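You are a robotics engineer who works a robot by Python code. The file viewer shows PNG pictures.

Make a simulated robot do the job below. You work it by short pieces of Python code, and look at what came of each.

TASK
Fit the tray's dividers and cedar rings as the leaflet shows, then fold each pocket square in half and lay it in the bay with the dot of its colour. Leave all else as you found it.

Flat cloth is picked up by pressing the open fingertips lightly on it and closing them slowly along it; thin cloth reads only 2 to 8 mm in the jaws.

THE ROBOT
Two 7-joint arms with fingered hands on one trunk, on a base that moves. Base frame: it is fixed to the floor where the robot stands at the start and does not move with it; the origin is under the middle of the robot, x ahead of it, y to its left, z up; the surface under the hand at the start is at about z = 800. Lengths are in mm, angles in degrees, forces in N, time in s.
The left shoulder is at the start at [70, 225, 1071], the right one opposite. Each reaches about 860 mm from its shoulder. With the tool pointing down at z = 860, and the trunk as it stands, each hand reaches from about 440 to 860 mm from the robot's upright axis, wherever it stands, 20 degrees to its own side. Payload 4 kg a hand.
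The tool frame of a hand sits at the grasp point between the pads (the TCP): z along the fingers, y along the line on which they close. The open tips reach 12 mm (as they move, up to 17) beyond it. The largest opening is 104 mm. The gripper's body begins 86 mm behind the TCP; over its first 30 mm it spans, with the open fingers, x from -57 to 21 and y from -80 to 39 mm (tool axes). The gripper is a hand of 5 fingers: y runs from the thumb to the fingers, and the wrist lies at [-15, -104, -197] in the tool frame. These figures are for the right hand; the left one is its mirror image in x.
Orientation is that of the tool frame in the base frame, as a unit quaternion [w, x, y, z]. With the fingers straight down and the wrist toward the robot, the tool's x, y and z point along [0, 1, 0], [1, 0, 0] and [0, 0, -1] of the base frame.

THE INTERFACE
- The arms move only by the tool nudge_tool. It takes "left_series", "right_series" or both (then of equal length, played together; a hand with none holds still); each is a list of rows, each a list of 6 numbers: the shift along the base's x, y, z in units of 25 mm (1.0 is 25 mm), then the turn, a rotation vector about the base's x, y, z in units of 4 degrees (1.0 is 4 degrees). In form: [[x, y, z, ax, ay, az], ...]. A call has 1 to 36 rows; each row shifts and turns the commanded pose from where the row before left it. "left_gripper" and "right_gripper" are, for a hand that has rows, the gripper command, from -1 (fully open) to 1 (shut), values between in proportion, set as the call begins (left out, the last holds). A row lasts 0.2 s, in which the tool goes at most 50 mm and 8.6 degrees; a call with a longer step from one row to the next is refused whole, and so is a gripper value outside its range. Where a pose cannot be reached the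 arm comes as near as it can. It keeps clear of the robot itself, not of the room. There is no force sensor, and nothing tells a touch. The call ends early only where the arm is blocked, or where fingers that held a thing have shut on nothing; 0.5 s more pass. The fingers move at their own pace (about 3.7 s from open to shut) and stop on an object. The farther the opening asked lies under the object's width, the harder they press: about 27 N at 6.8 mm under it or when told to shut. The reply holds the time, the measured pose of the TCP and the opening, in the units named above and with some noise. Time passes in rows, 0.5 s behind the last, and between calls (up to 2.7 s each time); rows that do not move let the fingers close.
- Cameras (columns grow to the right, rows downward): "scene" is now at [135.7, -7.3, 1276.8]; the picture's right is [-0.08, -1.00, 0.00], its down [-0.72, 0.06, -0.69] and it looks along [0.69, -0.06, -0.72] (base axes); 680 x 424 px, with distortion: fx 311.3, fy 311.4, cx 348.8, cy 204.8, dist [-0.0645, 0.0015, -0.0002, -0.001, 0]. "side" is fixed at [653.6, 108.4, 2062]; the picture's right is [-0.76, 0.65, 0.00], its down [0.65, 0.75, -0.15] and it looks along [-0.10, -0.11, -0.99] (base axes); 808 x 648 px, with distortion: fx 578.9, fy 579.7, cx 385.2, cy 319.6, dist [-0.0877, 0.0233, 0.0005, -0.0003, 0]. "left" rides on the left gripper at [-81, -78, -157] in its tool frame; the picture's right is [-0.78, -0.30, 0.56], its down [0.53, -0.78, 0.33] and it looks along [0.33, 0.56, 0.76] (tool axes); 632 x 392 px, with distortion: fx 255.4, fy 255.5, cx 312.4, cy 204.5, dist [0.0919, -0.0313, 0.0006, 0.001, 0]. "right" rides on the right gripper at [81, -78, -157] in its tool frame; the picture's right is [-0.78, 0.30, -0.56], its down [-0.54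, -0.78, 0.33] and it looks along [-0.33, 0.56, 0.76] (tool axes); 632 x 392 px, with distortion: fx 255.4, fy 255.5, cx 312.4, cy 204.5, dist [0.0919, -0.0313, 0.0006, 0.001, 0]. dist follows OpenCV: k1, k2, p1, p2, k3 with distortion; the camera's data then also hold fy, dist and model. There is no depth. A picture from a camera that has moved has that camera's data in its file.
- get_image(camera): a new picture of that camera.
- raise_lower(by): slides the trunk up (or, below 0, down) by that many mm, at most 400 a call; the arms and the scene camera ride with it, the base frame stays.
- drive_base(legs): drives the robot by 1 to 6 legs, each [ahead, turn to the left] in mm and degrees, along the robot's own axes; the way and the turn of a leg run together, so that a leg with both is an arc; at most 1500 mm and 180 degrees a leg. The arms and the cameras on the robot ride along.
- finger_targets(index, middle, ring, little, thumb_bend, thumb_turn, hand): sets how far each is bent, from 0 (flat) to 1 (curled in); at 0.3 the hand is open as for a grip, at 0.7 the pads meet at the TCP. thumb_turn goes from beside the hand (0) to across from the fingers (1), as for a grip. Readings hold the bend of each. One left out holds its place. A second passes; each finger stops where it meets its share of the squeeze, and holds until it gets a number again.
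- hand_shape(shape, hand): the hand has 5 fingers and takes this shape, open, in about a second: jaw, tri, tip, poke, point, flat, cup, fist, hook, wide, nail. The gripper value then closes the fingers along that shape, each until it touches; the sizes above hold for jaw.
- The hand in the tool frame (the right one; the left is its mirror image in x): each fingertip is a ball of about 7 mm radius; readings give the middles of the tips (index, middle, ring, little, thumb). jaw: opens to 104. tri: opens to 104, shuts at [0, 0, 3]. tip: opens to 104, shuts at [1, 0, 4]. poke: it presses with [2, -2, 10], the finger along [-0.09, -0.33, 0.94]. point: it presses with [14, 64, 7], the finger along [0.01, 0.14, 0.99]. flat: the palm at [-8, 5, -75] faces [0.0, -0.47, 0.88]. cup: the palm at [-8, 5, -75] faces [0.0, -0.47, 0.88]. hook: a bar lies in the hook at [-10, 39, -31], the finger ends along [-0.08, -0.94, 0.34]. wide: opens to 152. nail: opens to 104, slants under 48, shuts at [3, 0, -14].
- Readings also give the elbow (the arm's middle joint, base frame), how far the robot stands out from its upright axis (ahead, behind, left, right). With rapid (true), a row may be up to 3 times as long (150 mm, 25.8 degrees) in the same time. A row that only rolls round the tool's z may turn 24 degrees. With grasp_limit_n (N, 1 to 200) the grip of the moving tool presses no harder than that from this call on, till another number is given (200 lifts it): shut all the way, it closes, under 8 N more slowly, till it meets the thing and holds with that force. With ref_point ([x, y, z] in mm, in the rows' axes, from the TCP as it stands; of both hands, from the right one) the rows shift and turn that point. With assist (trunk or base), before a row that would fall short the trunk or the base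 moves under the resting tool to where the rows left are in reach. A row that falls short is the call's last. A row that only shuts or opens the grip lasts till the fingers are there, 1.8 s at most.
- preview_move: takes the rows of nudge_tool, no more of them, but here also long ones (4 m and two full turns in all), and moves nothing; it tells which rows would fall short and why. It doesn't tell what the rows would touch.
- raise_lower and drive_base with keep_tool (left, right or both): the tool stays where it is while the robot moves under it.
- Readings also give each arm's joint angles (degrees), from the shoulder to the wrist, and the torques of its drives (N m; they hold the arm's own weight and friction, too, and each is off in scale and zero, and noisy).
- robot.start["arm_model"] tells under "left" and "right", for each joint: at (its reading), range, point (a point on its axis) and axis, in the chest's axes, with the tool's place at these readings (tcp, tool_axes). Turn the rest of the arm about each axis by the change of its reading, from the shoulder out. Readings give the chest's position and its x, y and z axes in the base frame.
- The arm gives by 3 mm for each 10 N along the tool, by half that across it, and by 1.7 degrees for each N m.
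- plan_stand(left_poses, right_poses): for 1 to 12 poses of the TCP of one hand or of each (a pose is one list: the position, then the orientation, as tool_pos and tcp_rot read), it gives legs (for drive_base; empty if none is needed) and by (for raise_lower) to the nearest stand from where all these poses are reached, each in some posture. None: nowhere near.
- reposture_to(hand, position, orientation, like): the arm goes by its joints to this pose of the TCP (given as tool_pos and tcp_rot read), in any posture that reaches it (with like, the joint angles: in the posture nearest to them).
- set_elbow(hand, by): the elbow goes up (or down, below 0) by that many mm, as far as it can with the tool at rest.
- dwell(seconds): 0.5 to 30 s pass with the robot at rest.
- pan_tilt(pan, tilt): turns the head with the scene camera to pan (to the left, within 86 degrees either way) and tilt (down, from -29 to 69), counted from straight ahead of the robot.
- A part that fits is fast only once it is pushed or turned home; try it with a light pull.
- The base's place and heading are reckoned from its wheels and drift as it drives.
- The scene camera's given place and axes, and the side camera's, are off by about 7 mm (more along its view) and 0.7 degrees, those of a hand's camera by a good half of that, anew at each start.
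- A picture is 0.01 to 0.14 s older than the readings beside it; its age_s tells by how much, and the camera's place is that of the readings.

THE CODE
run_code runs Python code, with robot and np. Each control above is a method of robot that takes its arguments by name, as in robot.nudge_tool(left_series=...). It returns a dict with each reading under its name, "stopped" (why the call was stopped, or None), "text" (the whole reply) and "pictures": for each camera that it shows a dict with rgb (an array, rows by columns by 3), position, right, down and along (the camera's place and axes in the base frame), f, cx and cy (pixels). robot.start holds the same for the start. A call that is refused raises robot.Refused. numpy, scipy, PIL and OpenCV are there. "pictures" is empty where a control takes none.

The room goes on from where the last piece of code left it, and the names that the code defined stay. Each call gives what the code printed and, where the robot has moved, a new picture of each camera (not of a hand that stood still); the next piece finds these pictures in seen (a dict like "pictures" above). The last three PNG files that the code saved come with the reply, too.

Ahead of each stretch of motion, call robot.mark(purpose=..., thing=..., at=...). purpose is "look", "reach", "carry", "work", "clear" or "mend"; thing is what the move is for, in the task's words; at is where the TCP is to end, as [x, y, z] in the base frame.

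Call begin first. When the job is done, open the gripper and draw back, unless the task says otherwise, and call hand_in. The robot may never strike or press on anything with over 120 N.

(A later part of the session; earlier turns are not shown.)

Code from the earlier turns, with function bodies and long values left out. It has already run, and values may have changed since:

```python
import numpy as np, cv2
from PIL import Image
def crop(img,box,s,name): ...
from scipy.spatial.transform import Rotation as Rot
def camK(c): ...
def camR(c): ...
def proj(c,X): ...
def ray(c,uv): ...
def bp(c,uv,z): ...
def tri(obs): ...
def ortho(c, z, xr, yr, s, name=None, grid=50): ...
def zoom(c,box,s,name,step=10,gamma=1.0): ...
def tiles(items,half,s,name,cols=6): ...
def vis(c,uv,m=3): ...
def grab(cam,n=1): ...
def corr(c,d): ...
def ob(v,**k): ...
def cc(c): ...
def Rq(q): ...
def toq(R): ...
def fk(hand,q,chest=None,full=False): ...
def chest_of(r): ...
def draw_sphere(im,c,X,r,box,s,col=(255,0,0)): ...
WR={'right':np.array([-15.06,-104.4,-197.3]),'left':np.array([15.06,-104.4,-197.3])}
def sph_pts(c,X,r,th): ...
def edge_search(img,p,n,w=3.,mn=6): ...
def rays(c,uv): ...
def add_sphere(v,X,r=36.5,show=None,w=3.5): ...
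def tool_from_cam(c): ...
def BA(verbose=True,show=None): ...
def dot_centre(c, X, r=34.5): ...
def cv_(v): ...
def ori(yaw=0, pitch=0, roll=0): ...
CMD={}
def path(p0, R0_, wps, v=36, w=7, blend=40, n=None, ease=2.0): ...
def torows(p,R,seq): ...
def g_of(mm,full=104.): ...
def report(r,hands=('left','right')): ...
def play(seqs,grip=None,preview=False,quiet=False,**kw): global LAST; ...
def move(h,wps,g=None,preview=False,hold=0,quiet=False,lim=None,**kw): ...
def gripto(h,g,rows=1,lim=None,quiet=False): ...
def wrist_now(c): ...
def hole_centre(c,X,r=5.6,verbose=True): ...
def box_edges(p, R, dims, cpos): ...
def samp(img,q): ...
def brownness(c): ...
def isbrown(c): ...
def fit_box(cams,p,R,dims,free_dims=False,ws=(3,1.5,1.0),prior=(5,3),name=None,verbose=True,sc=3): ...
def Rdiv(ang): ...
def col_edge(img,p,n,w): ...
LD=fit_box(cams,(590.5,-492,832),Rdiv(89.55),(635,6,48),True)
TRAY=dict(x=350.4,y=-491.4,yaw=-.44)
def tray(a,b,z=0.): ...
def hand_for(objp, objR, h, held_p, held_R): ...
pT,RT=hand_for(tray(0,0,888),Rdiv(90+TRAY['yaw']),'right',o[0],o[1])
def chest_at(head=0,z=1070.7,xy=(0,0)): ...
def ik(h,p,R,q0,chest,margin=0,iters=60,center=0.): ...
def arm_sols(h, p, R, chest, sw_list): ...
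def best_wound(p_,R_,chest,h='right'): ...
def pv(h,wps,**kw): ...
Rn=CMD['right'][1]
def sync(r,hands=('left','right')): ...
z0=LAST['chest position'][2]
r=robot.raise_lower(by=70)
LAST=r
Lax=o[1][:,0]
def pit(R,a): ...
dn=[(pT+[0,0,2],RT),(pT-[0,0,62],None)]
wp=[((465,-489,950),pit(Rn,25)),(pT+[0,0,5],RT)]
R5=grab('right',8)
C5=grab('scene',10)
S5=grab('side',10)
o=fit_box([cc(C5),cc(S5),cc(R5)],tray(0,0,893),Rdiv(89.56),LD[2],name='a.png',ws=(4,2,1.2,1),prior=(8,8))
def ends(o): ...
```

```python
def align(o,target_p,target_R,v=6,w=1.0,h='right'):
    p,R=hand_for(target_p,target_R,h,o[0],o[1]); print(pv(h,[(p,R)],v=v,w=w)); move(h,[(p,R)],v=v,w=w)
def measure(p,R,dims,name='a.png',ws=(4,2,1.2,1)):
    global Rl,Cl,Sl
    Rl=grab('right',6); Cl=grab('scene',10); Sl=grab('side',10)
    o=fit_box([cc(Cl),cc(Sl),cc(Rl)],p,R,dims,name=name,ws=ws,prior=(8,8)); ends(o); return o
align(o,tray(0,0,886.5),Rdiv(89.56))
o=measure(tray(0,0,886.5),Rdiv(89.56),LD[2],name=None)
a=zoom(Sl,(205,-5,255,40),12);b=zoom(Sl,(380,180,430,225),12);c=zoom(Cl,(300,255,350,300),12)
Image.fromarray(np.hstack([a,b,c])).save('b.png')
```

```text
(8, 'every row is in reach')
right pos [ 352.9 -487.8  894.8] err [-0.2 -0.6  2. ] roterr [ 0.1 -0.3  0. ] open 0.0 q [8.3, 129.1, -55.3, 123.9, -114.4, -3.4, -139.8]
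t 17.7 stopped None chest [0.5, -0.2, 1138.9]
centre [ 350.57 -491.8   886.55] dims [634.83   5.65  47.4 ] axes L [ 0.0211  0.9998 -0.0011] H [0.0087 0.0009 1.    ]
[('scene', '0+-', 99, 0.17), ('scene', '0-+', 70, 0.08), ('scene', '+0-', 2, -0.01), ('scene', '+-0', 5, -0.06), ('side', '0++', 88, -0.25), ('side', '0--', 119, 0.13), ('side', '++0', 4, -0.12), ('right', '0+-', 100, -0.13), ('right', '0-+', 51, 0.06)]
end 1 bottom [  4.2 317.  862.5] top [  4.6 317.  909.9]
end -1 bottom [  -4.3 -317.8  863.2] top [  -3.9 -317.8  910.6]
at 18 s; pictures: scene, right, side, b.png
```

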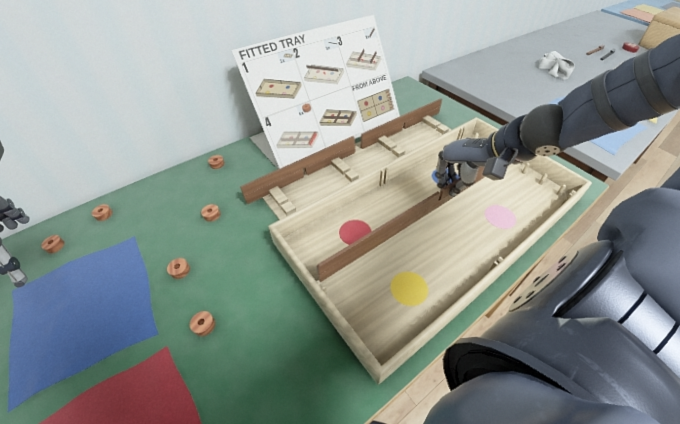

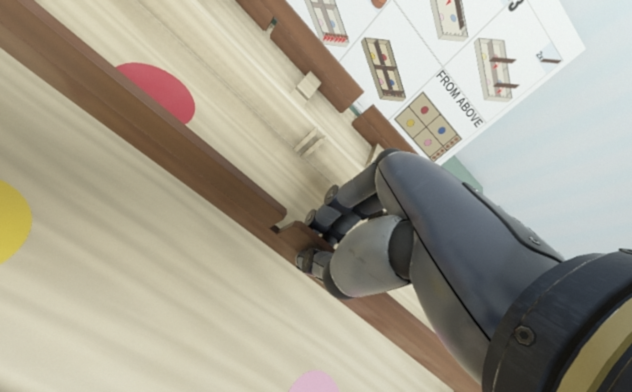

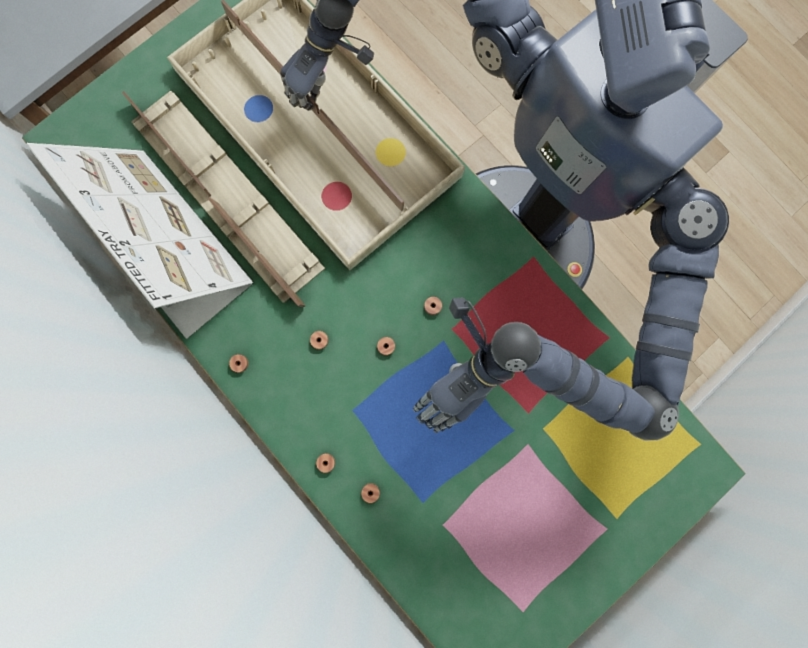

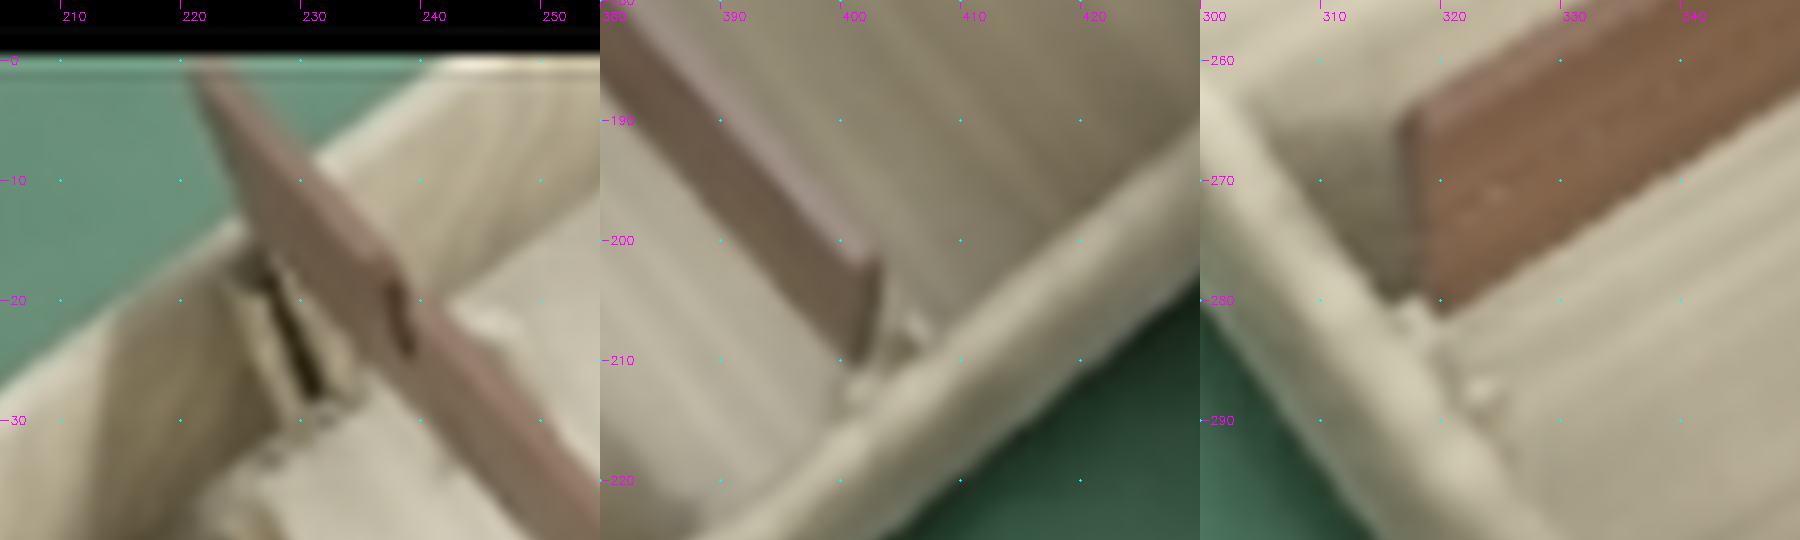

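```python
align(o,tray(0,0,882.5),Rdiv(89.56),v=2,w=.3)
o=measure(tray(0,0,882.5),Rdiv(89.56),LD[2],name=None,ws=(2,1.2,1))
def endpics():
    a=zoom(Sl,(205,-5,255,40),12);b=zoom(Sl,(380,180,430,225),12);c=zoom(Cl,(300,255,350,300),12)
    Image.fromarray(np.hstack([a,b,c])).save('b.png')
endpics()
```

```text
(6, 'every row is in reach')
right pos [ 352.7 -487.3  890.7] err [-0.1 -0.6  1.9] roterr [-0.1  0.1 -0.3] open 0.0 q [8.7, 128.2, -55.6, 123.7, -114.8, -3.1, -140.4]
t 19.2 stopped None chest [0.3, -0.3, 1138.9]
centre [ 350.45 -491.53  882.1 ] dims [634.83   5.65  47.4 ] axes L [ 0.0146  0.9999 -0.0045] H [0.0099 0.0044 0.9999]
[('scene', '0+-', 93, 0.18), ('scene', '0-+', 69, 0.09), ('scene', '+0-', 1, 1.03), ('scene', '+-0', 4, 0.04), ('side', '0++', 85, -0.27), ('side', '0--', 118, 0.12), ('side', '++0', 4, 0.07), ('side', '--0', 1, -0.41), ('right', '0+-', 100, -0.13), ('right', '0-+', 52, 0.05)]
end 1 bottom [  2.  317.2 857. ] top [  2.5 317.4 904.4]
end -1 bottom [  -2.4 -317.6  859.8] top [  -1.9 -317.4  907.2]
at 19 s; pictures: scene, right, side, b.png
```

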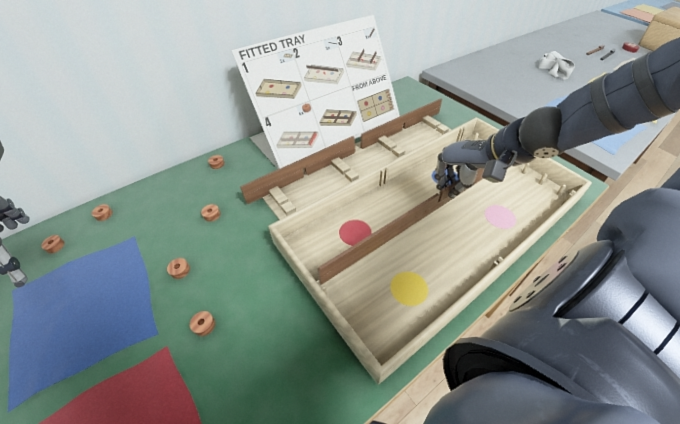

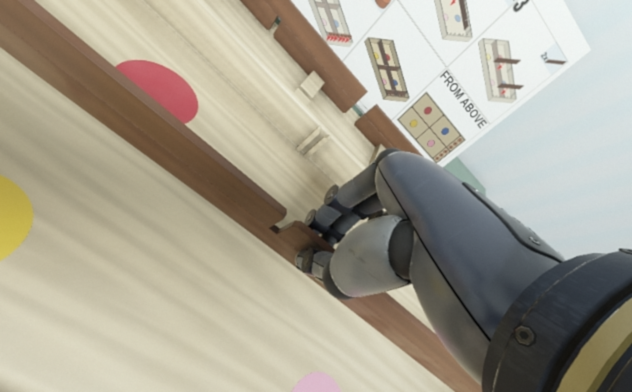

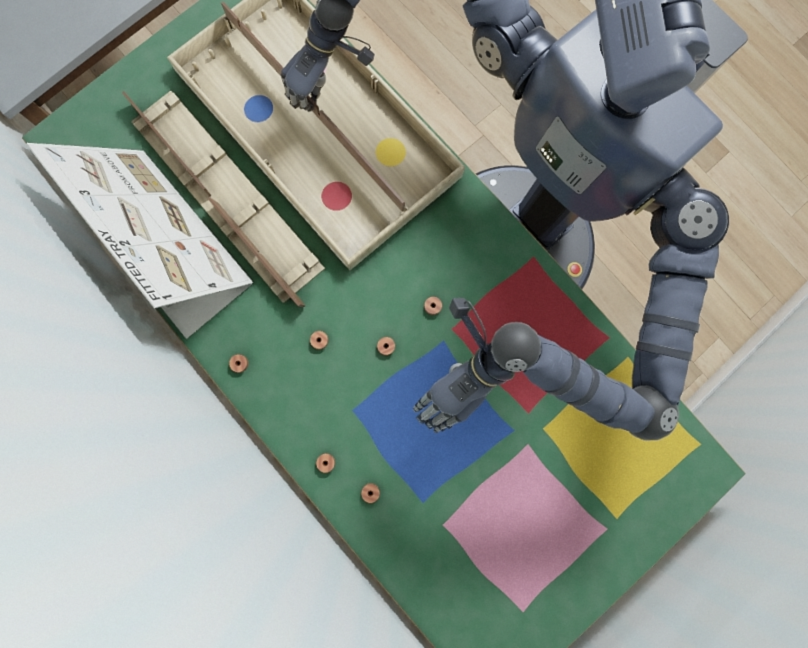

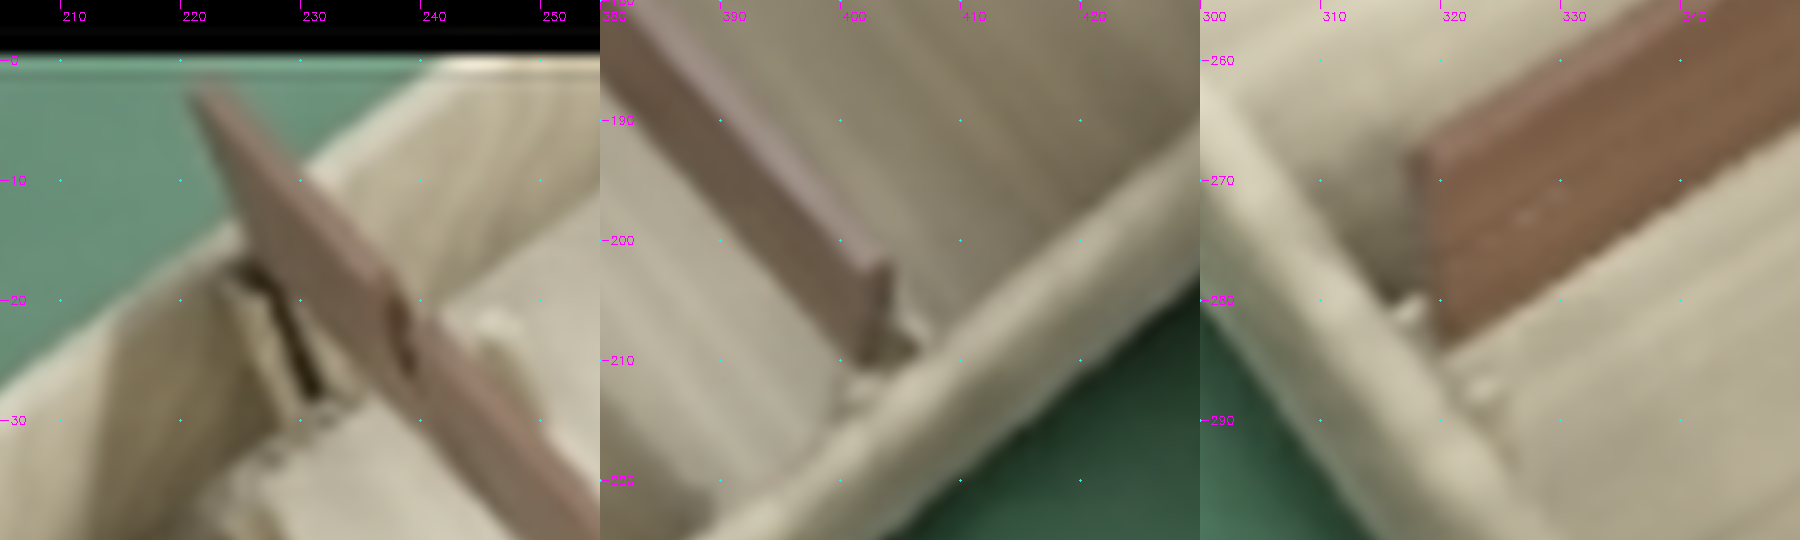

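```python
p1,R1=hand_for(tray(0,0,881),Rdiv(89.56),'right',o[0],o[1])
move('right',[(p1,R1),(p1-[0,0,17],None)],v=3,w=.3,blend=1)
o=measure(tray(0,0,864),Rdiv(89.56),LD[2],name=None,ws=(3,1.5,1)); endpics()
print(LAST['right_joint torques'],LAST['right_fingertips'])
```

```text
right pos [ 352.5 -488.5  872.8] err [-0.2 -1.9  2. ] roterr [-0.3  0.1 -0.1] open 0.0 q [15.0, 122.8, -59.8, 122.9, -116.6, 0.6, -143.6]
t 21.8 stopped None chest [0.3, -0.5, 1138.9]
centre [ 349.67 -489.14  863.62] dims [634.83   5.65  47.4 ] axes L [0.0066 1.     0.0063] H [-0.0246 -0.0062  0.9997]
[('scene', '0+-', 87, 0.27), ('scene', '0-+', 77, 0.07), ('scene', '+-0', 10, -0.09), ('side', '0++', 74, -0.28), ('side', '0--', 121, 0.11), ('side', '+0-', 1, -1.39), ('side', '++0', 8, 0.07), ('side', '--0', 4, -0.29), ('right', '0+-', 98, -0.15), ('right', '0-+', 54, 0.04)]
end 1 bottom [ -0.5 319.8 841.9] top [ -1.7 319.5 889.3]
end -1 bottom [   0.2 -315.   837.9] top [  -1.  -315.3  885.3]
[1.06, 12.37, 6.66, 1.02, 0.06, -1.25, 0.2] [[11.3, 5.5, 2.3], [-10.1, 3.2, 3.1], [-28.4, 1.2, -0.2], [-42.4, 1.8, -13.0], [3.4, -10.5, 3.0]]
at 22 s; pictures: scene, right, side, b.png
```

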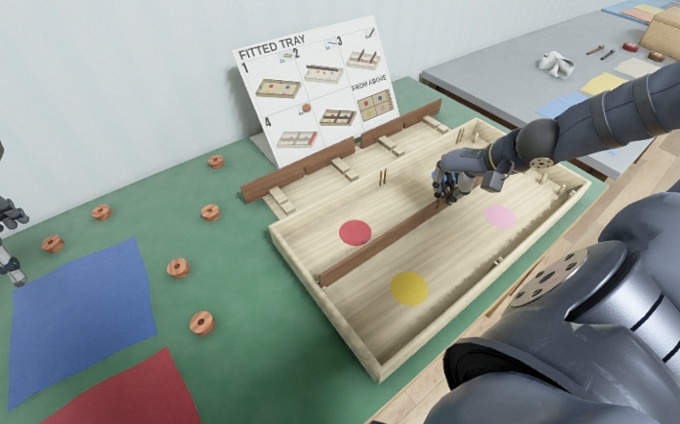

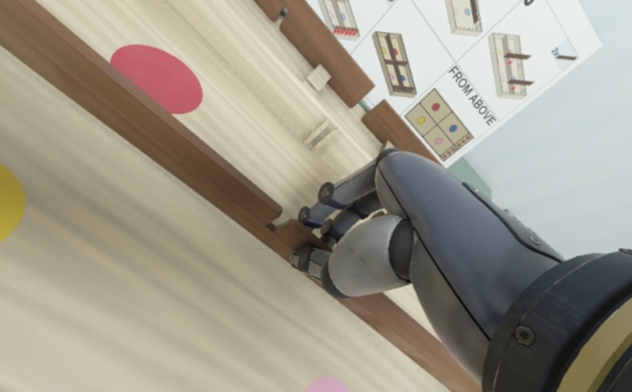

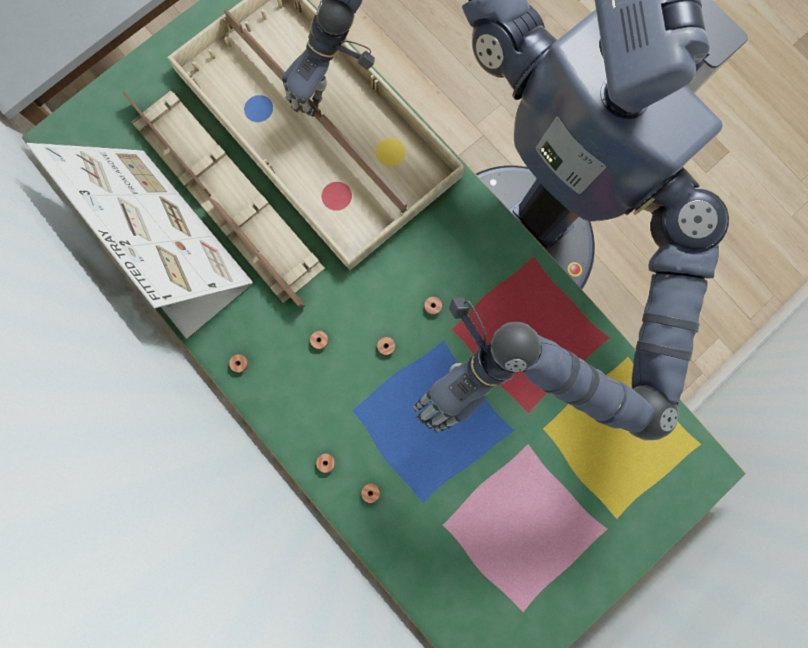

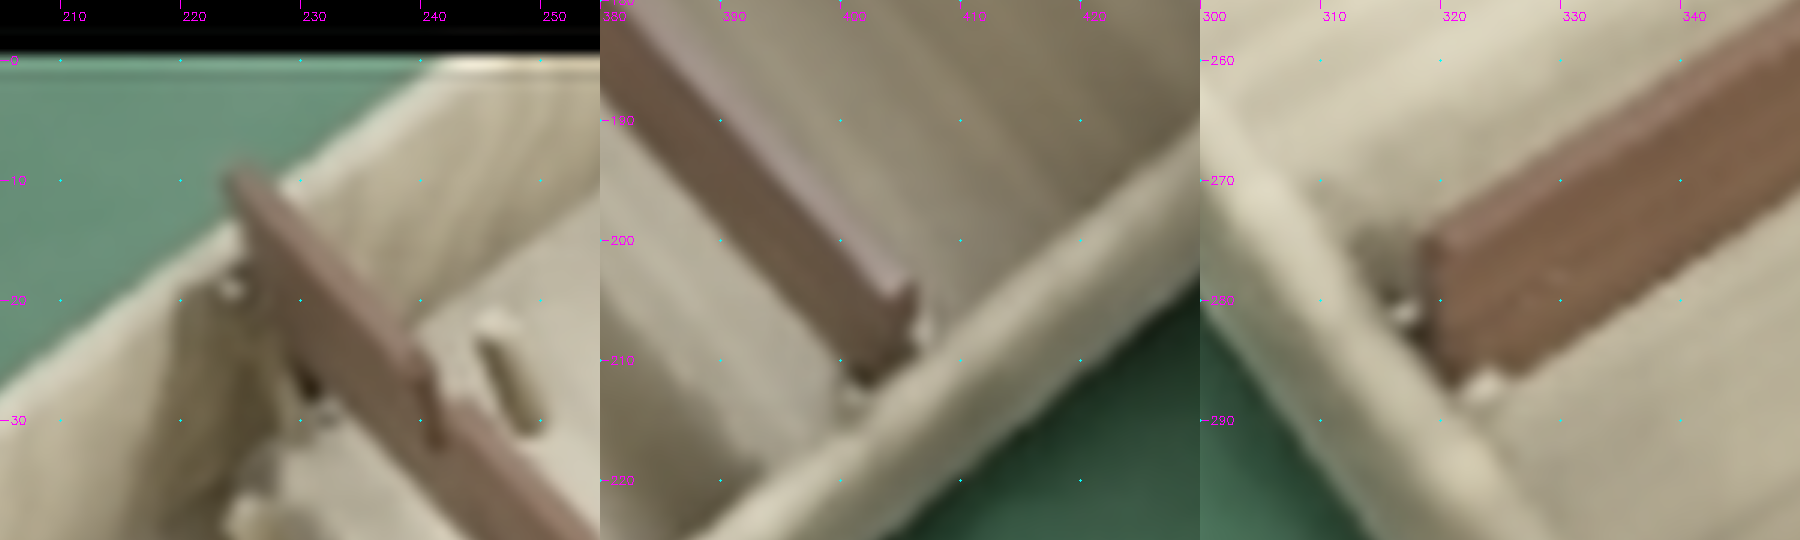

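```python
p1=CMD['right'][0].copy()
wp=[(p1+[0.4,-2.5,-4],None),(p1+[0.4,-2.5,-32],None)]
print(pv('right',wp,v=5,blend=2))
move('right',wp,v=5,blend=2)
o=measure(tray(0,0,832),Rdiv(89.56),LD[2],name=None,ws=(3,1.5,1)); endpics()
print(LAST['right_joint torques'],LAST['right_fingertips'])
```

```text
(9, 'every row is in reach')
right pos [ 353.1 -489.3  842.1] err [ 0.  -0.2  3.3] roterr [-0.3  0.1  0.1] open 0.0 q [24.2, 115.6, -67.4, 120.8, -121.5, 5.3, -144.7]
t 23.8 stopped None chest [0.2, -0.1, 1139.0]
centre [ 351.51 -492.5   831.69] dims [634.83   5.65  47.4 ] axes L [ 0.0138  0.9998 -0.0144] H [0.0154 0.0141 0.9998]
[('scene', '0+-', 86, 0.11), ('scene', '0-+', 81, -0.22), ('scene', '+-0', 3, 0.05), ('side', '0++', 124, 0.03), ('side', '-0+', 2, 0.55), ('side', '--0', 3, -0.53), ('right', '0+-', 99, -0.02), ('right', '0-+', 65, 0.1)]
end 1 bottom [  2.7 315.9 803.4] top [  3.4 316.6 850.8]
end -1 bottom [  -1.2 -318.8  812.6] top [  -0.5 -318.1  859.9]
[-0.39, 11.91, 5.94, 1.11, 0.07, -0.43, 0.17] [[8.9, 6.2, 4.3], [-10.4, 3.8, 3.4], [-28.8, 2.4, -1.1], [-42.4, 1.8, -13.0], [1.9, -10.5, 2.8]]
at 24 s; pictures: scene, right, side, b.png
```

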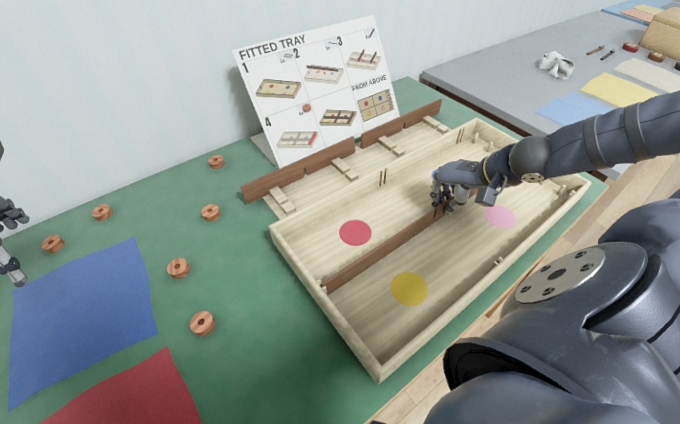

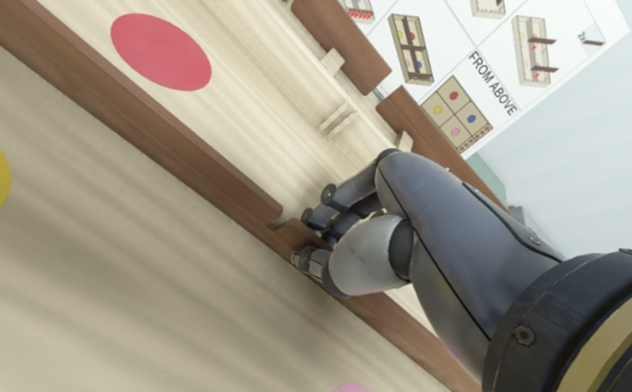

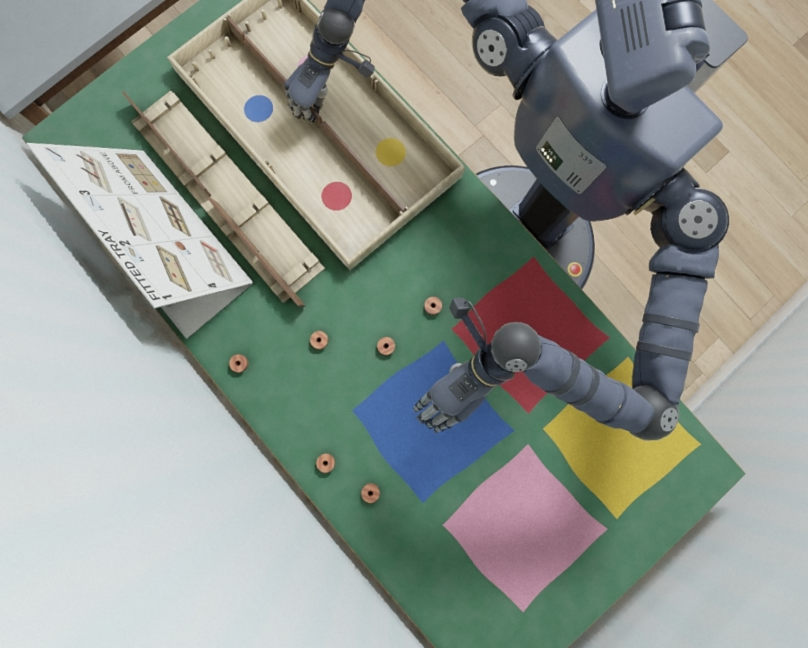

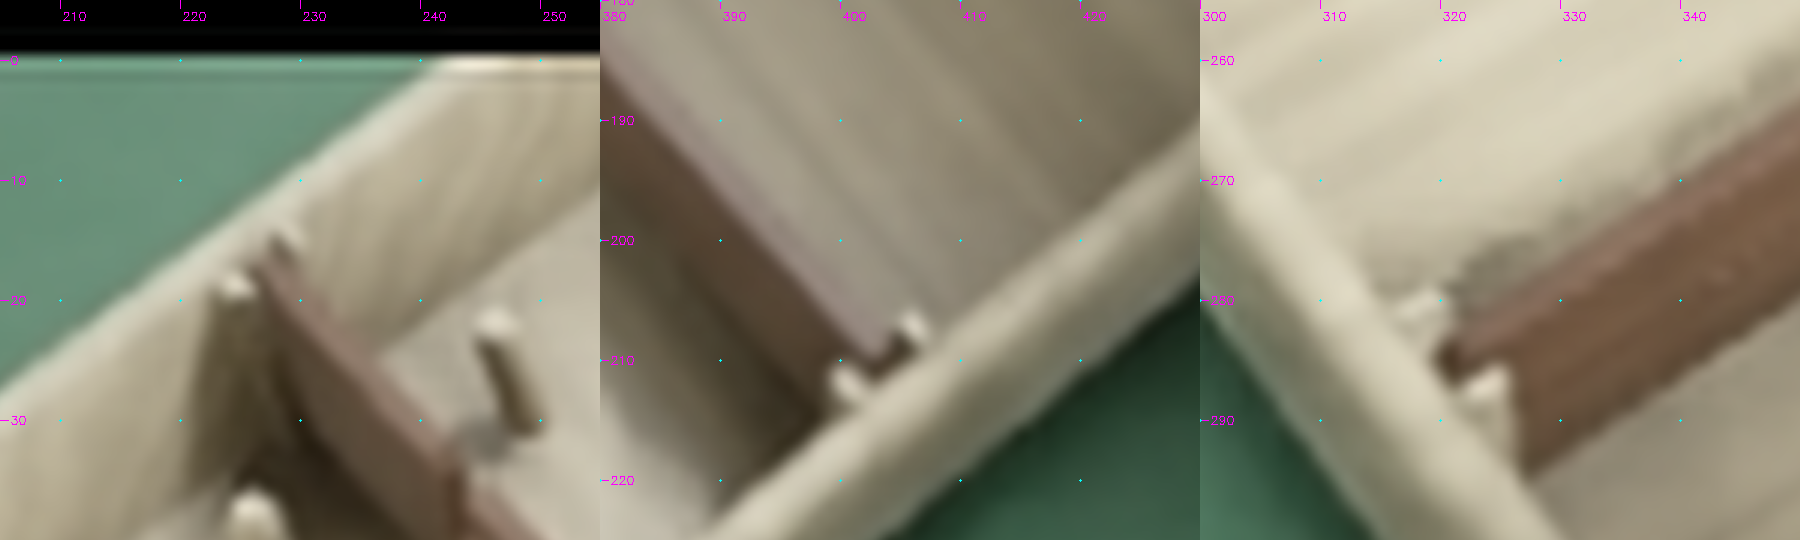

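```python
robot.mark(purpose='work',thing='long divider',at=[353,-489,836])
def tp(h): return tool_from_cam(grab(h,1))[0]
p1=CMD['right'][0].copy(); print(tp('right'),p1)
move('right',[(p1-[0,0,6],None)],v=3)
print(tp('right'),LAST['right_joint torques'],LAST['right_fingertips'])
Cp=grab('scene',10);Sp=grab('side',10);Rp=grab('right',6)
move('right',[(p1+[0,0,4],None)],v=4)
print(tp('right'),LAST['right_joint torques'],LAST['right_fingertips'])
Cq=grab('scene',10);Sq=grab('side',10);Rq_=grab('right',6)
Image.fromarray(np.vstack([np.hstack([zoom(S,(205,-5,255,40),10),zoom(S,(380,180,430,225),10),zoom(C,(300,255,350,300),10)]) for S,C in [(Sp,Cp),(Sq,Cq)]])).save('a.png')
```

```text
[ 353.3106284  -489.42538378  841.8052566 ] [ 353.05219506 -489.13150411  838.76305196]
right pos [ 353.  -488.5  841.3] err [-0.1  0.6  8.5] roterr [-0.5 -0.3  0.2] open 0.0 q [25.3, 115.1, -68.3, 120.7, -122.2, 5.6, -144.6]
t 24.6 stopped None chest [-1.0, 1.2, 1139.1]
[ 353.24800799 -488.73777057  840.93341336] [-2.32, 9.41, 3.33, 0.72, -0.11, 0.52, 0.1] [[7.2, 5.2, 3.1], [-10.4, 3.8, 3.4], [-28.8, 2.4, -1.1], [-42.4, 1.8, -13.0], [1.1, -9.7, 3.7]]
right pos [ 352.8 -489.2  843.7] err [-0.3 -0.1  0.9] roterr [-0.2  0.2  0.2] open 0.0 q [22.7, 116.2, -66.4, 120.9, -120.8, 4.7, -144.8]
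t 26.1 stopped None chest [0.5, -0.2, 1138.9]
[ 353.07990957 -489.39690502  843.34011965] [1.46, 13.49, 6.89, -0.41, -0.09, -0.71, 0.13] [[7.3, 6.4, 4.5], [-9.9, 3.6, 4.2], [-27.4, 2.7, 0.2], [-42.4, 1.8, -13.0], [1.1, -9.7, 3.7]]
at 26 s; pictures: scene, side, a.png
```

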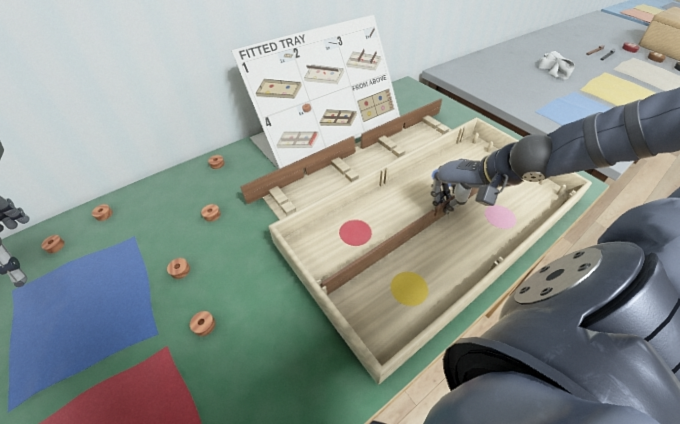

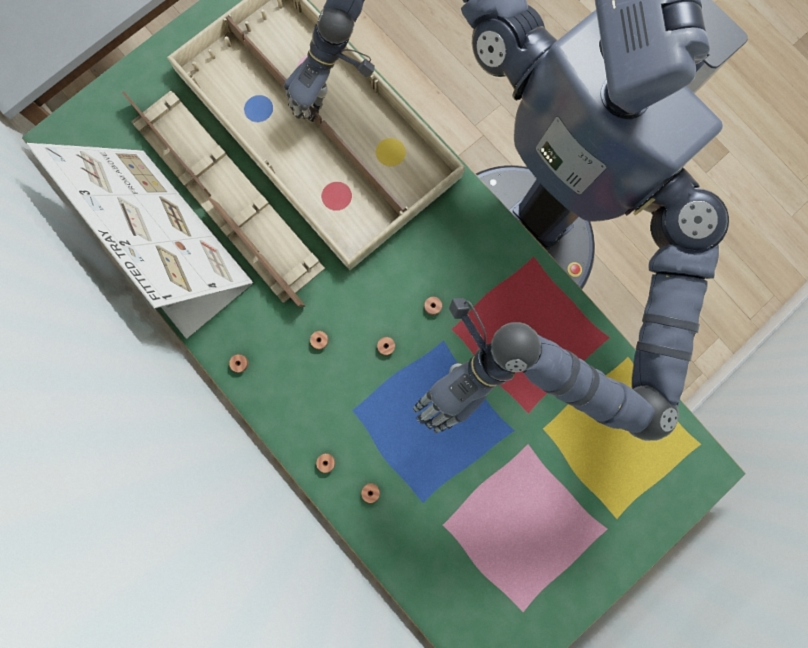

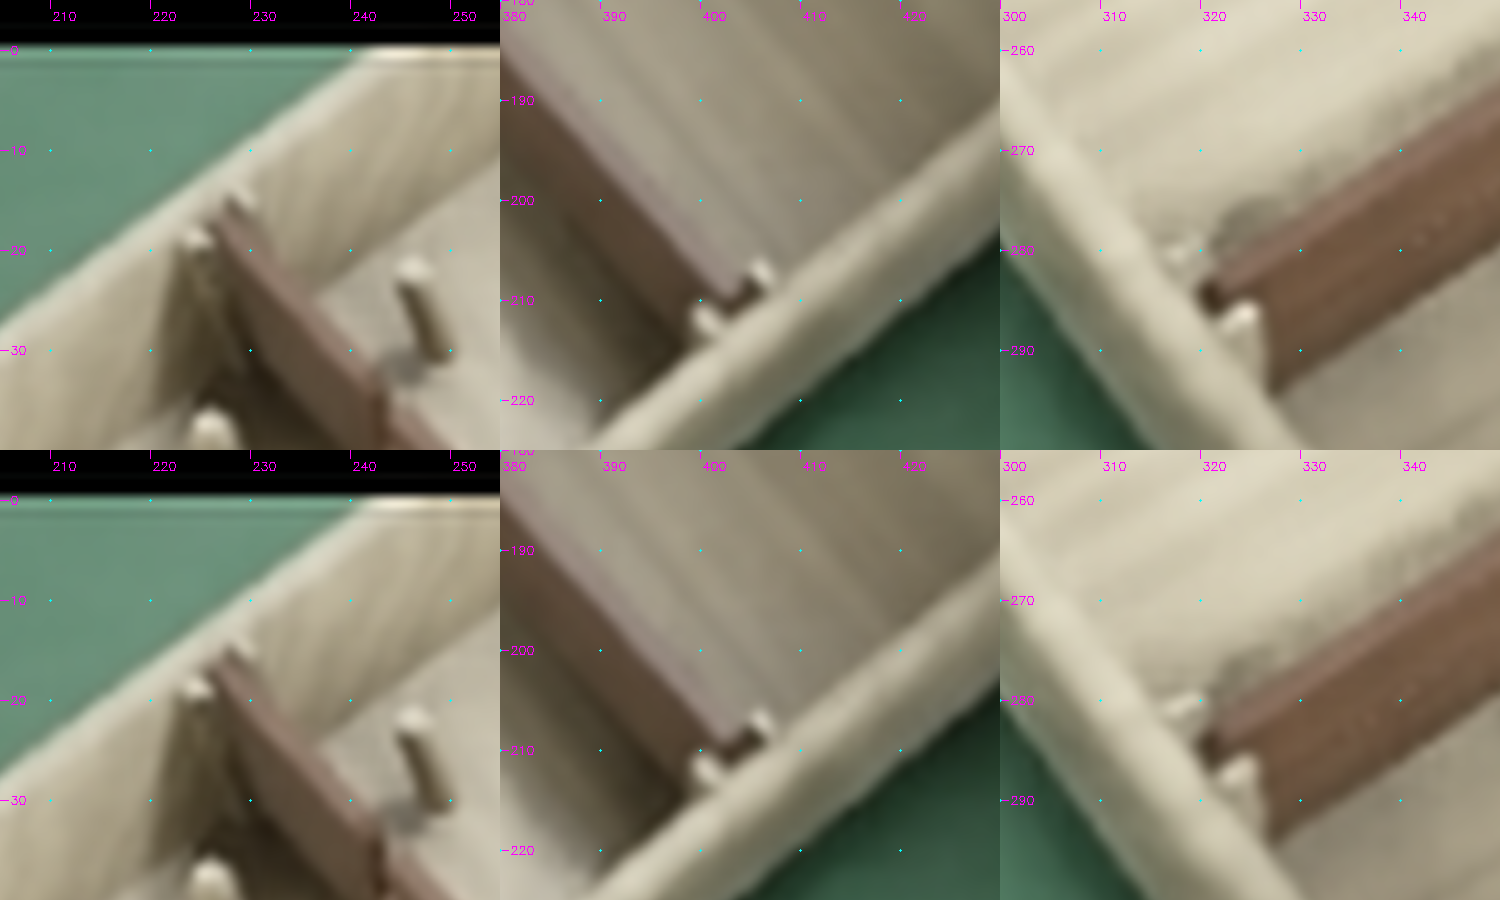

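```python
print(np.abs(Cp['rgb'][240:290,320:400].astype(int)-Cq['rgb'][240:290,320:400]).mean())
def show_sols(h,p_,R_,chest,sws=(20,40,60,80,100,120),sign=-1):
    ss=arm_sols(h,p_,R_,chest,sws)
    if not ss: print('    out of reach')
    for sw,q,mg,e in ss:
        if q[5]*sign>0 and mg>0: print('    ',sw,q.round(0),round(mg),e.round(0))
ch=chest_at(z=1139)
for lab,p_,R_ in [('S1 hover',(650,-352,950),ori(8)),('S1 pick',(650,-352,842),ori(8)),('S1 place',(320,-456,842),ori(-82)),('S1 pl hover',(320,-456,910),ori(-82)),('S2 pick',(648,-601,842),ori(8,0,-12)),('S2 place',(410,-745,842),ori(-82,0,-12))]:
    print(lab,R_.apply(WR['right']).round(0)); show_sols('right',p_,R_,ch)
cams=[cv_(v) for v in ['S0','C0','C1','C2','R0','R2']]+[cc(Cq),cc(Sq)]
S1=fit_box(cams,(651,-323,831.5),Rdiv(89.56),(315,5.7,47.4),True,prior=(5,.5))
S2=fit_box(cams,(649,-663,831.5),Rdiv(89.56),(315,5.7,47.4),True,prior=(5,.5))
```

```text
2.5880833333333335
S1 hover [-101.  -29.  197.]
     20 [ 48.  27.  -3.  84.  32. -94.  -6.] 21 [ 303. -373.  957.]
     40 [ 51.  39. -20.  84.  46. -86.   5.] 29 [ 284. -429.  992.]
     60 [ 61.  50. -42.  84.  60. -75.  13.] 40 [ 270. -471. 1044.]
     80 [ 79.  57. -73.  84.  72. -62.  19.] 53 [ 261. -493. 1109.]
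     100 [ 103.   57. -108.   84.   85.  -49.   22.] 39 [ 260. -493. 1178.]
     120 [ 122.   50. -138.   84.  100.  -35.   22.] 9 [ 266. -470. 1243.]
     120 [-58. 130.  42.  84. 100. -35.  22.] 8 [ 266. -470. 1243.]
S1 pick [-101.  -29.  197.]
     20 [ 37.  24.  -1.  81.  29. -82. -10.] 33 [ 267. -359.  910.]
     40 [ 39.  36. -18.  81.  42. -74.   1.] 41 [ 255. -415.  943.]
     60 [ 47.  47. -39.  81.  53. -64.  11.] 51 [ 252. -459.  993.]
     80 [ 63.  55. -67.  81.  64. -53.  19.] 62 [ 256. -485. 1054.]
     100 [  85.   56. -101.   81.   74.  -40.   26.] 46 [ 268. -489. 1119.]
     120 [ 104.   51. -132.   81.   86.  -27.   30.] 15 [ 287. -471. 1181.]
S1 place [-29. 101. 197.]
     80 [ -27.   70.   12.  137.   33. -110.  115.] 5 [  39. -537. 1034.]
     100 [ 102.   93. -125.  137.   43.  -98.  130.] 7 [  70. -555. 1128.]
     120 [-19. 106. -13. 137.  50. -84. 143.] 7 [ 117. -543. 1215.]
S1 pl hover [-29. 101. 197.]
     100 [  39.   98.  -50.  140.   56. -101.  127.] 4 [  61. -554. 1171.]
     120 [  0. 114. -20. 140.  62. -85. 137.] 4 [  88. -530. 1265.]
S2 pick [-107.   12.  196.]
     20 [ 49.  39.   5.  46.  35. -67. -43.] 44 [ 278. -432.  987.]
     40 [ 50.  46. -14.  46.  50. -62. -36.] 44 [ 260. -460. 1006.]
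     60 [ 55.  53. -36.  46.  66. -55. -31.] 44 [ 250. -482. 1034.]
     80 [ 66.  58. -63.  46.  83. -47. -29.] 44 [ 246. -495. 1068.]
     100 [ 80.  59. -94.  46. 101. -39. -29.] 44 [ 251. -499. 1105.]
     120 [  94.   57. -124.   46.  124.  -31.  -34.] 23 [ 264. -493. 1140.]
S2 place [ 12. 107. 196.]
     20 [ 27.  43.  27.  68. -11. -91.  34.] 24 [ 192. -455.  936.]
     40 [ 21.  53.  14.  68.   5. -92.  45.] 23 [ 158. -491.  963.]
     60 [ 19.  64.  -1.  68.  22. -89.  57.] 26 [ 136. -521. 1006.]
     80 [ 25.  74. -23.  68.  37. -83.  67.] 32 [ 127. -541. 1059.]
     100 [ 66.  81. -81.  68.  52. -75.  75.] 40 [ 134. -548. 1114.]
     120 [-61. 104.  31.  68.  66. -65.  81.] 5 [ 155. -543. 1167.]
centre [ 651.33 -323.52  831.53] dims [317.43   4.97  48.03] axes L [0.0054 1.     0.0034] H [ 0.0379 -0.0036  0.9993]
[('side', '0+-', 61, 0.34), ('side', '0-+', 42, 0.06), ('side', '-+0', 12, -0.02), ('scene', '0+-', 26, 0.03), ('scene', '0-+', 79, 0.03), ('scene', '+0-', 2, -0.63), ('scene', '-0+', 2, 0.04), ('scene', '+-0', 10, -0.19), ('scene', '-+0', 12, -0.24), ('scene', '0+-', 37, 0.83), ('scene', '0-+', 77, -0.03), ('scene', '+0-', 1, -0.59), ('scene', '-0+', 2, -0.01), ('scene', '+-0', 12, -0.23), ('scene', '-+0', 11, -0.26), ('scene', '0+-', 12, 0.7), ('scene', '0-+', 78, -0.02), ('scene', '+0-', 2, -0.58), ('scene', '-0+', 2, 0.0), ('scene', '+-0', 12, -0.4), ('scene', '-+0', 11, -0.12), ('right', '0+-', 48, 0.05), ('right', '0-+', 10, -0.02), ('right', '+-0', 12, 0.31), ('right', '0+-', 52, -0.16), ('right', '0-+', 55, 0.01), ('right', '-0+', 2, -0.69), ('right', '-+0', 12, 0.32), ('scene', '0+-', 64, 0.07), ('scene', '0-+', 31, 1.58), ('scene', '-0+', 2, 0.54), ('scene', '+-0', 12, -0.02), ('scene', '-+0', 11, -0.5), ('side', '0+-', 69, -0.08), ('side', '-+0',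 9, -0.9)]
centre [ 649.09 -662.31  831.16] dims [314.73   6.2   46.44] axes L [0.0082 1.     0.0024] H [ 0.0274 -0.0026  0.9996]
[('side', '0++', 61, -0.04), ('side', '0-+', 18, -0.23), ('side', '++0', 11, -0.4), ('side', '+-0', 8, -0.03), ('scene', '0+-', 6, 0.8), ('scene', '0-+', 78, 0.02), ('scene', '+0-', 2, -0.21), ('scene', '+-0', 11, -0.26), ('scene', '-+0', 11, 0.05), ('scene', '0-+', 65, -0.08), ('scene', '+0-', 2, -0.18), ('scene', '+-0', 11, -0.43), ('scene', '-+0', 2, -0.3), ('scene', '0+-', 10, 0.5), ('scene', '0-+', 62, -0.1), ('scene', '+0-', 2, -0.21), ('scene', '+-0', 8, 0.0), ('scene', '-+0', 11, -0.13), ('right', '0+-', 52, -0.01), ('right', '0-+', 13, 0.6), ('right', '+0-', 2, -0.57), ('right', '+-0', 11, 0.16), ('right', '0+-', 20, -0.42), ('right', '0-+', 1, -1.24), ('right', '+0-', 2, -0.63), ('right', '+-0', 1, 0.12), ('scene', '0+-', 62, -0.01), ('scene', '0-+', 77, 0.1), ('scene', '+0-', 2, -0.18), ('scene', '+-0', 10, -0.2), ('scene', '-+0', 11, 0.06), ('side', '0++', 59, 0.0), ('side', '0-+', 10, -0.04), ('side', '++0', 11, -0.37), ('side', '+-0', 4, 0.03)]
at 26 s; pictures: none, as the robot has not moved
```

```python
for lab,p_,R_ in [('S1 hover',(650,-261,950),ori(8,0,-10)),('S1 pick',(650,-261,842),ori(8,0,-10)),('S1 place',(412,-456,842),ori(-82,0,-10)),('S1 pl hover',(412,-456,910),ori(-82,0,-10))]:
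    print(lab); show_sols('right',p_,R_,ch)
HANDPTS=np.array([[6,30,11],[0,-30,11],[-50,30,-12],[-50,55,-60],[20,55,-60],[81,-78,-157],[105,-78,-157],[81,-100,-175],[-15,-104,-197]])
def sim_rep(h,q0,q1,chest):
    for u in np.linspace(0,1,11):
        q=np.array(q0)*(1-u)+np.array(q1)*u; P_,Rt=fk(h,q,chest); X=P_+(HANDPTS*[1 if h=='right' else -1,1,1])@Rt.T
        print(round(u,1),P_.round(0),'minz',X[:,2].min().round(0),'maxx',X[:,0].max().round(0))
q0,e_,_=ik('right',np.array([353,-489,930.]),CMD['right'][1],LAST['right_joint angles'],ch); print(q0,e_)
q1=[s for s in arm_sols('right',(650,-261,950),ori(8,0,-10),ch,[60]) if s[1][5]<0 and s[2]>0][0][1]
sim_rep('right',q0,q1,ch)
print(pv('right',[((353,-489,930),None)],v=25))
```

```text
S1 hover
     20 [ 48.  17. -12.  92.  15. -98.  -1.] 17 [ 319. -315.  941.]
     40 [ 53.  30. -29.  92.  30. -93.  13.] 22 [ 314. -380.  978.]
     60 [ 64.  40. -49.  92.  43. -84.  25.] 31 [ 310. -428. 1036.]
     80 [ 81.  47. -75.  92.  55. -73.  35.] 42 [ 307. -453. 1106.]
     100 [ 101.   47. -105.   92.   65.  -60.   42.] 42 [ 306. -453. 1181.]
     120 [ 118.   40. -131.   92.   75.  -46.   49.] 16 [ 306. -427. 1251.]
     120 [-62. 140.  49.  92.  75. -46.  49.] 4 [ 306. -427. 1251.]
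S1 pick
     20 [ 36.  16. -12.  89.  12. -85.  -1.] 30 [ 275. -310.  894.]
     40 [ 41.  28. -29.  89.  24. -80.  13.] 35 [ 278. -374.  929.]
     60 [ 52.  39. -49.  89.  35. -73.  26.] 42 [ 286. -421.  984.]
     80 [ 68.  45. -75.  89.  45. -64.  37.] 51 [ 299. -447. 1051.]
     100 [  87.   46. -103.   89.   53.  -53.   49.] 44 [ 314. -448. 1122.]
     120 [ 104.   40. -129.   89.   59.  -41.   60.] 18 [ 329. -424. 1189.]
S1 place
     100 [  87.   73. -105.  114.   56. -103.  122.] 12 [ 184. -535. 1128.]
     120 [-58. 117.  31. 114.  67. -87. 130.] 8 [ 215. -514. 1209.]
S1 pl hover
     100 [ 110.   74. -119.  117.   64. -107.  119.] 8 [ 176. -537. 1167.]
     120 [-41. 119.  23. 117.  75. -90. 125.] 25 [ 193. -510. 1252.]
[  -1.80059934  140.89147748  -53.3138863   123.95624141 -110.63838008  -17.08588266 -136.64662428] 0.006144096585250399
0.0 [ 353. -489.  930.] minz 918.0 maxx 411.0
0.1 [ 420. -462.  963.] minz 948.0 maxx 454.0
0.2 [ 480. -464. 1019.] minz 980.0 maxx 510.0
0.3 [ 520. -496. 1072.] minz 1002.0 maxx 546.0
0.4 [ 542. -544. 1101.] minz 1006.0 maxx 566.0
0.5 [ 557. -588. 1093.] minz 1012.0 maxx 589.0
0.6 [ 574. -604. 1054.] minz 963.0 maxx 614.0
0.7 [ 600. -576. 1000.] minz 926.0 maxx 648.0
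0.8 [ 629. -502.  955.] minz 941.0 maxx 680.0
0.9 [ 650. -391.  936.] minz 924.0 maxx 704.0
1.0 [ 650. -261.  950.] minz 938.0 maxx 710.0
(6, 'every row is in reach')
at 26 s; pictures: scene, side
```

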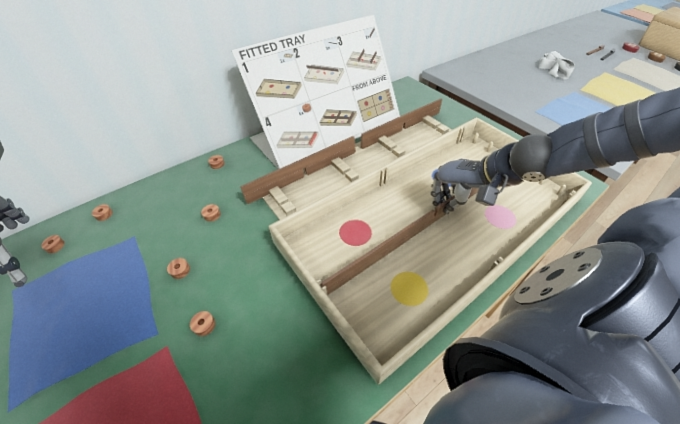

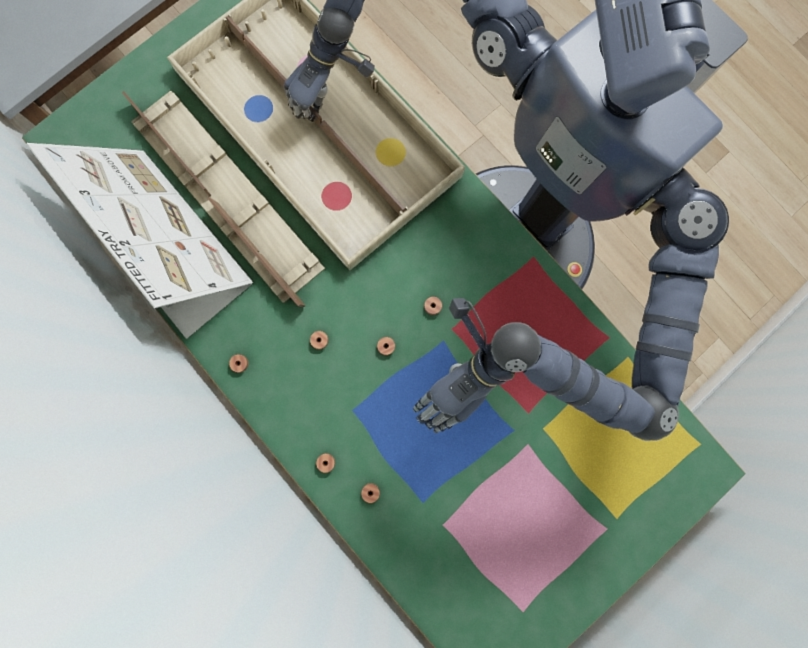

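```python
for lab,p_,R_ in [('place +98 off-30',(380,-456,842),ori(98)),('hover',(380,-456,910),ori(98)),('mid',(520,-400,910),ori(53)),('place +98 off+62',(288,-456,842),ori(98,0,0)),('place -82 roll0',(412,-456,842),ori(-82)),('hover',(412,-456,910),ori(-82))]:
    print(lab); show_sols('right',p_,R_,ch)
```

```text
place +98 off-30
     60 [   6.   61.    7.   89.   98. -107.  -93.] 8 [ 107. -515.  984.]
     80 [  6.  74.  -7.  89. 111. -93. -96.] 22 [  99. -542. 1051.]
     100 [  61.   86.  -76.   89.  126.  -81. -103.] 34 [ 110. -553. 1122.]
     120 [ -40.  104.   10.   89.  142.  -70. -114.] 22 [ 137. -545. 1189.]
hover
     60 [  11.   66.    8.   91.  105. -111.  -86.] 4 [ 114. -528. 1015.]
     80 [ 10.  80.  -6.  91. 118. -97. -92.] 18 [ 100. -550. 1085.]
     100 [ -30.   95.   20.   91.  131.  -85. -100.] 30 [ 103. -553. 1160.]
     120 [ -20.  109.   -4.   91.  147.  -75. -111.] 17 [ 124. -538. 1229.]
mid
     20 [  32.   35.   14.   90.   63. -110.  -49.] 5 [ 229. -419.  924.]
     40 [ 30.  49.   1.  90.  77. -96. -44.] 19 [ 196. -473.  961.]
     60 [ 33.  62. -16.  90.  91. -81. -43.] 34 [ 173. -514. 1017.]
     80 [ 53.  74. -50.  90. 106. -67. -45.] 48 [ 163. -538. 1086.]
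     100 [ 107.   76. -116.   90.  123.  -54.  -52.] 31 [ 167. -541. 1159.]
     120 [-45. 115.  22.  90. 146. -43. -65.] 18 [ 184. -522. 1228.]
place +98 off+62
     60 [ -22.   56.   35.  104.   99. -111.  -93.] 4 [  19. -504.  969.]
     60 [ 158.  124. -145.  104.   99. -111.  -93.] 2 [  19. -504.  969.]
     80 [-41.  68.  39. 104. 110. -95. -97.] 20 [   8. -536. 1045.]
     80 [ 139.  112. -141.  104.  110.  -95.  -97.] 6 [   8. -536. 1045.]
     100 [  96.  102. -113.  104.  122.  -80. -104.] 34 [  19. -551. 1126.]
     120 [  25.  104.  -56.  104.  137.  -68. -114.] 27 [  53. -549. 1202.]
place -82 roll0
     80 [  22.   72.  -33.  120.   38. -109.  115.] 6 [ 129. -535. 1040.]
     100 [  87.   79. -106.  120.   50.  -97.  128.] 18 [ 153. -545. 1129.]
     120 [-51. 113.  22. 120.  59. -82. 138.] 15 [ 188. -525. 1212.]
hover
     80 [  36.   76.  -36.  123.   47. -115.  114.] 0 [ 137. -542. 1075.]
     100 [ 120.   79. -130.  123.   59. -100.  125.] 15 [ 145. -546. 1168.]
     100 [ -60.  101.   50.  123.   59. -100.  125.] 6 [ 145. -546. 1168.]
     120 [-32. 116.  13. 123.  68. -84. 133.] 21 [ 165. -519. 1257.]
at 26 s; pictures: none, as the robot has not moved
```

```python
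robot.mark(purpose='clear',thing='long divider',at=[353,-489,945])
p1=CMD['right'][0].copy()
s=[(p1-[0,0,2],CMD['right'][1])]*3+path(p1-[0,0,2],CMD['right'][1],[((353,-489,945),None)],v=28)
play({'right':s},{'right':g_of(34)})
Rs1=ori(6.6,3); ps1=np.array([651.0,-353.5,955])
q1=[s for s in arm_sols('right',ps1,Rs1,ch,[65]) if s[1][5]<0 and s[2]>0][0][1]
sim_rep('right',LAST['right_joint angles'],q1,ch)
```

```text
right pos [ 352.5 -489.8  946.8] err [-0.5 -0.8  1.8] roterr [-0.2  0.1 -0.1] open 32.7 q [0.1, 142.8, -53.5, 124.2, -117.9, -17.0, -128.6]
t 28.3 stopped None chest [0.0, -0.4, 1141.6]
0.0 [ 352. -489.  944.] minz 932.0 maxx 409.0
0.1 [ 419. -471.  982.] minz 966.0 maxx 453.0
0.2 [ 477. -482. 1040.] minz 1003.0 maxx 507.0
0.3 [ 516. -523. 1096.] minz 1029.0 maxx 541.0
0.4 [ 534. -582. 1128.] minz 1034.0 maxx 556.0
0.5 [ 541. -637. 1122.] minz 1040.0 maxx 574.0
0.6 [ 552. -667. 1080.] minz 1000.0 maxx 593.0
0.7 [ 573. -653. 1019.] minz 955.0 maxx 623.0
0.8 [ 604. -589.  965.] minz 951.0 maxx 657.0
0.9 [ 635. -483.  940.] minz 929.0 maxx 688.0
1.0 [ 651. -353.  955.] minz 942.0 maxx 708.0
at 28 s; pictures: scene, right, side
```

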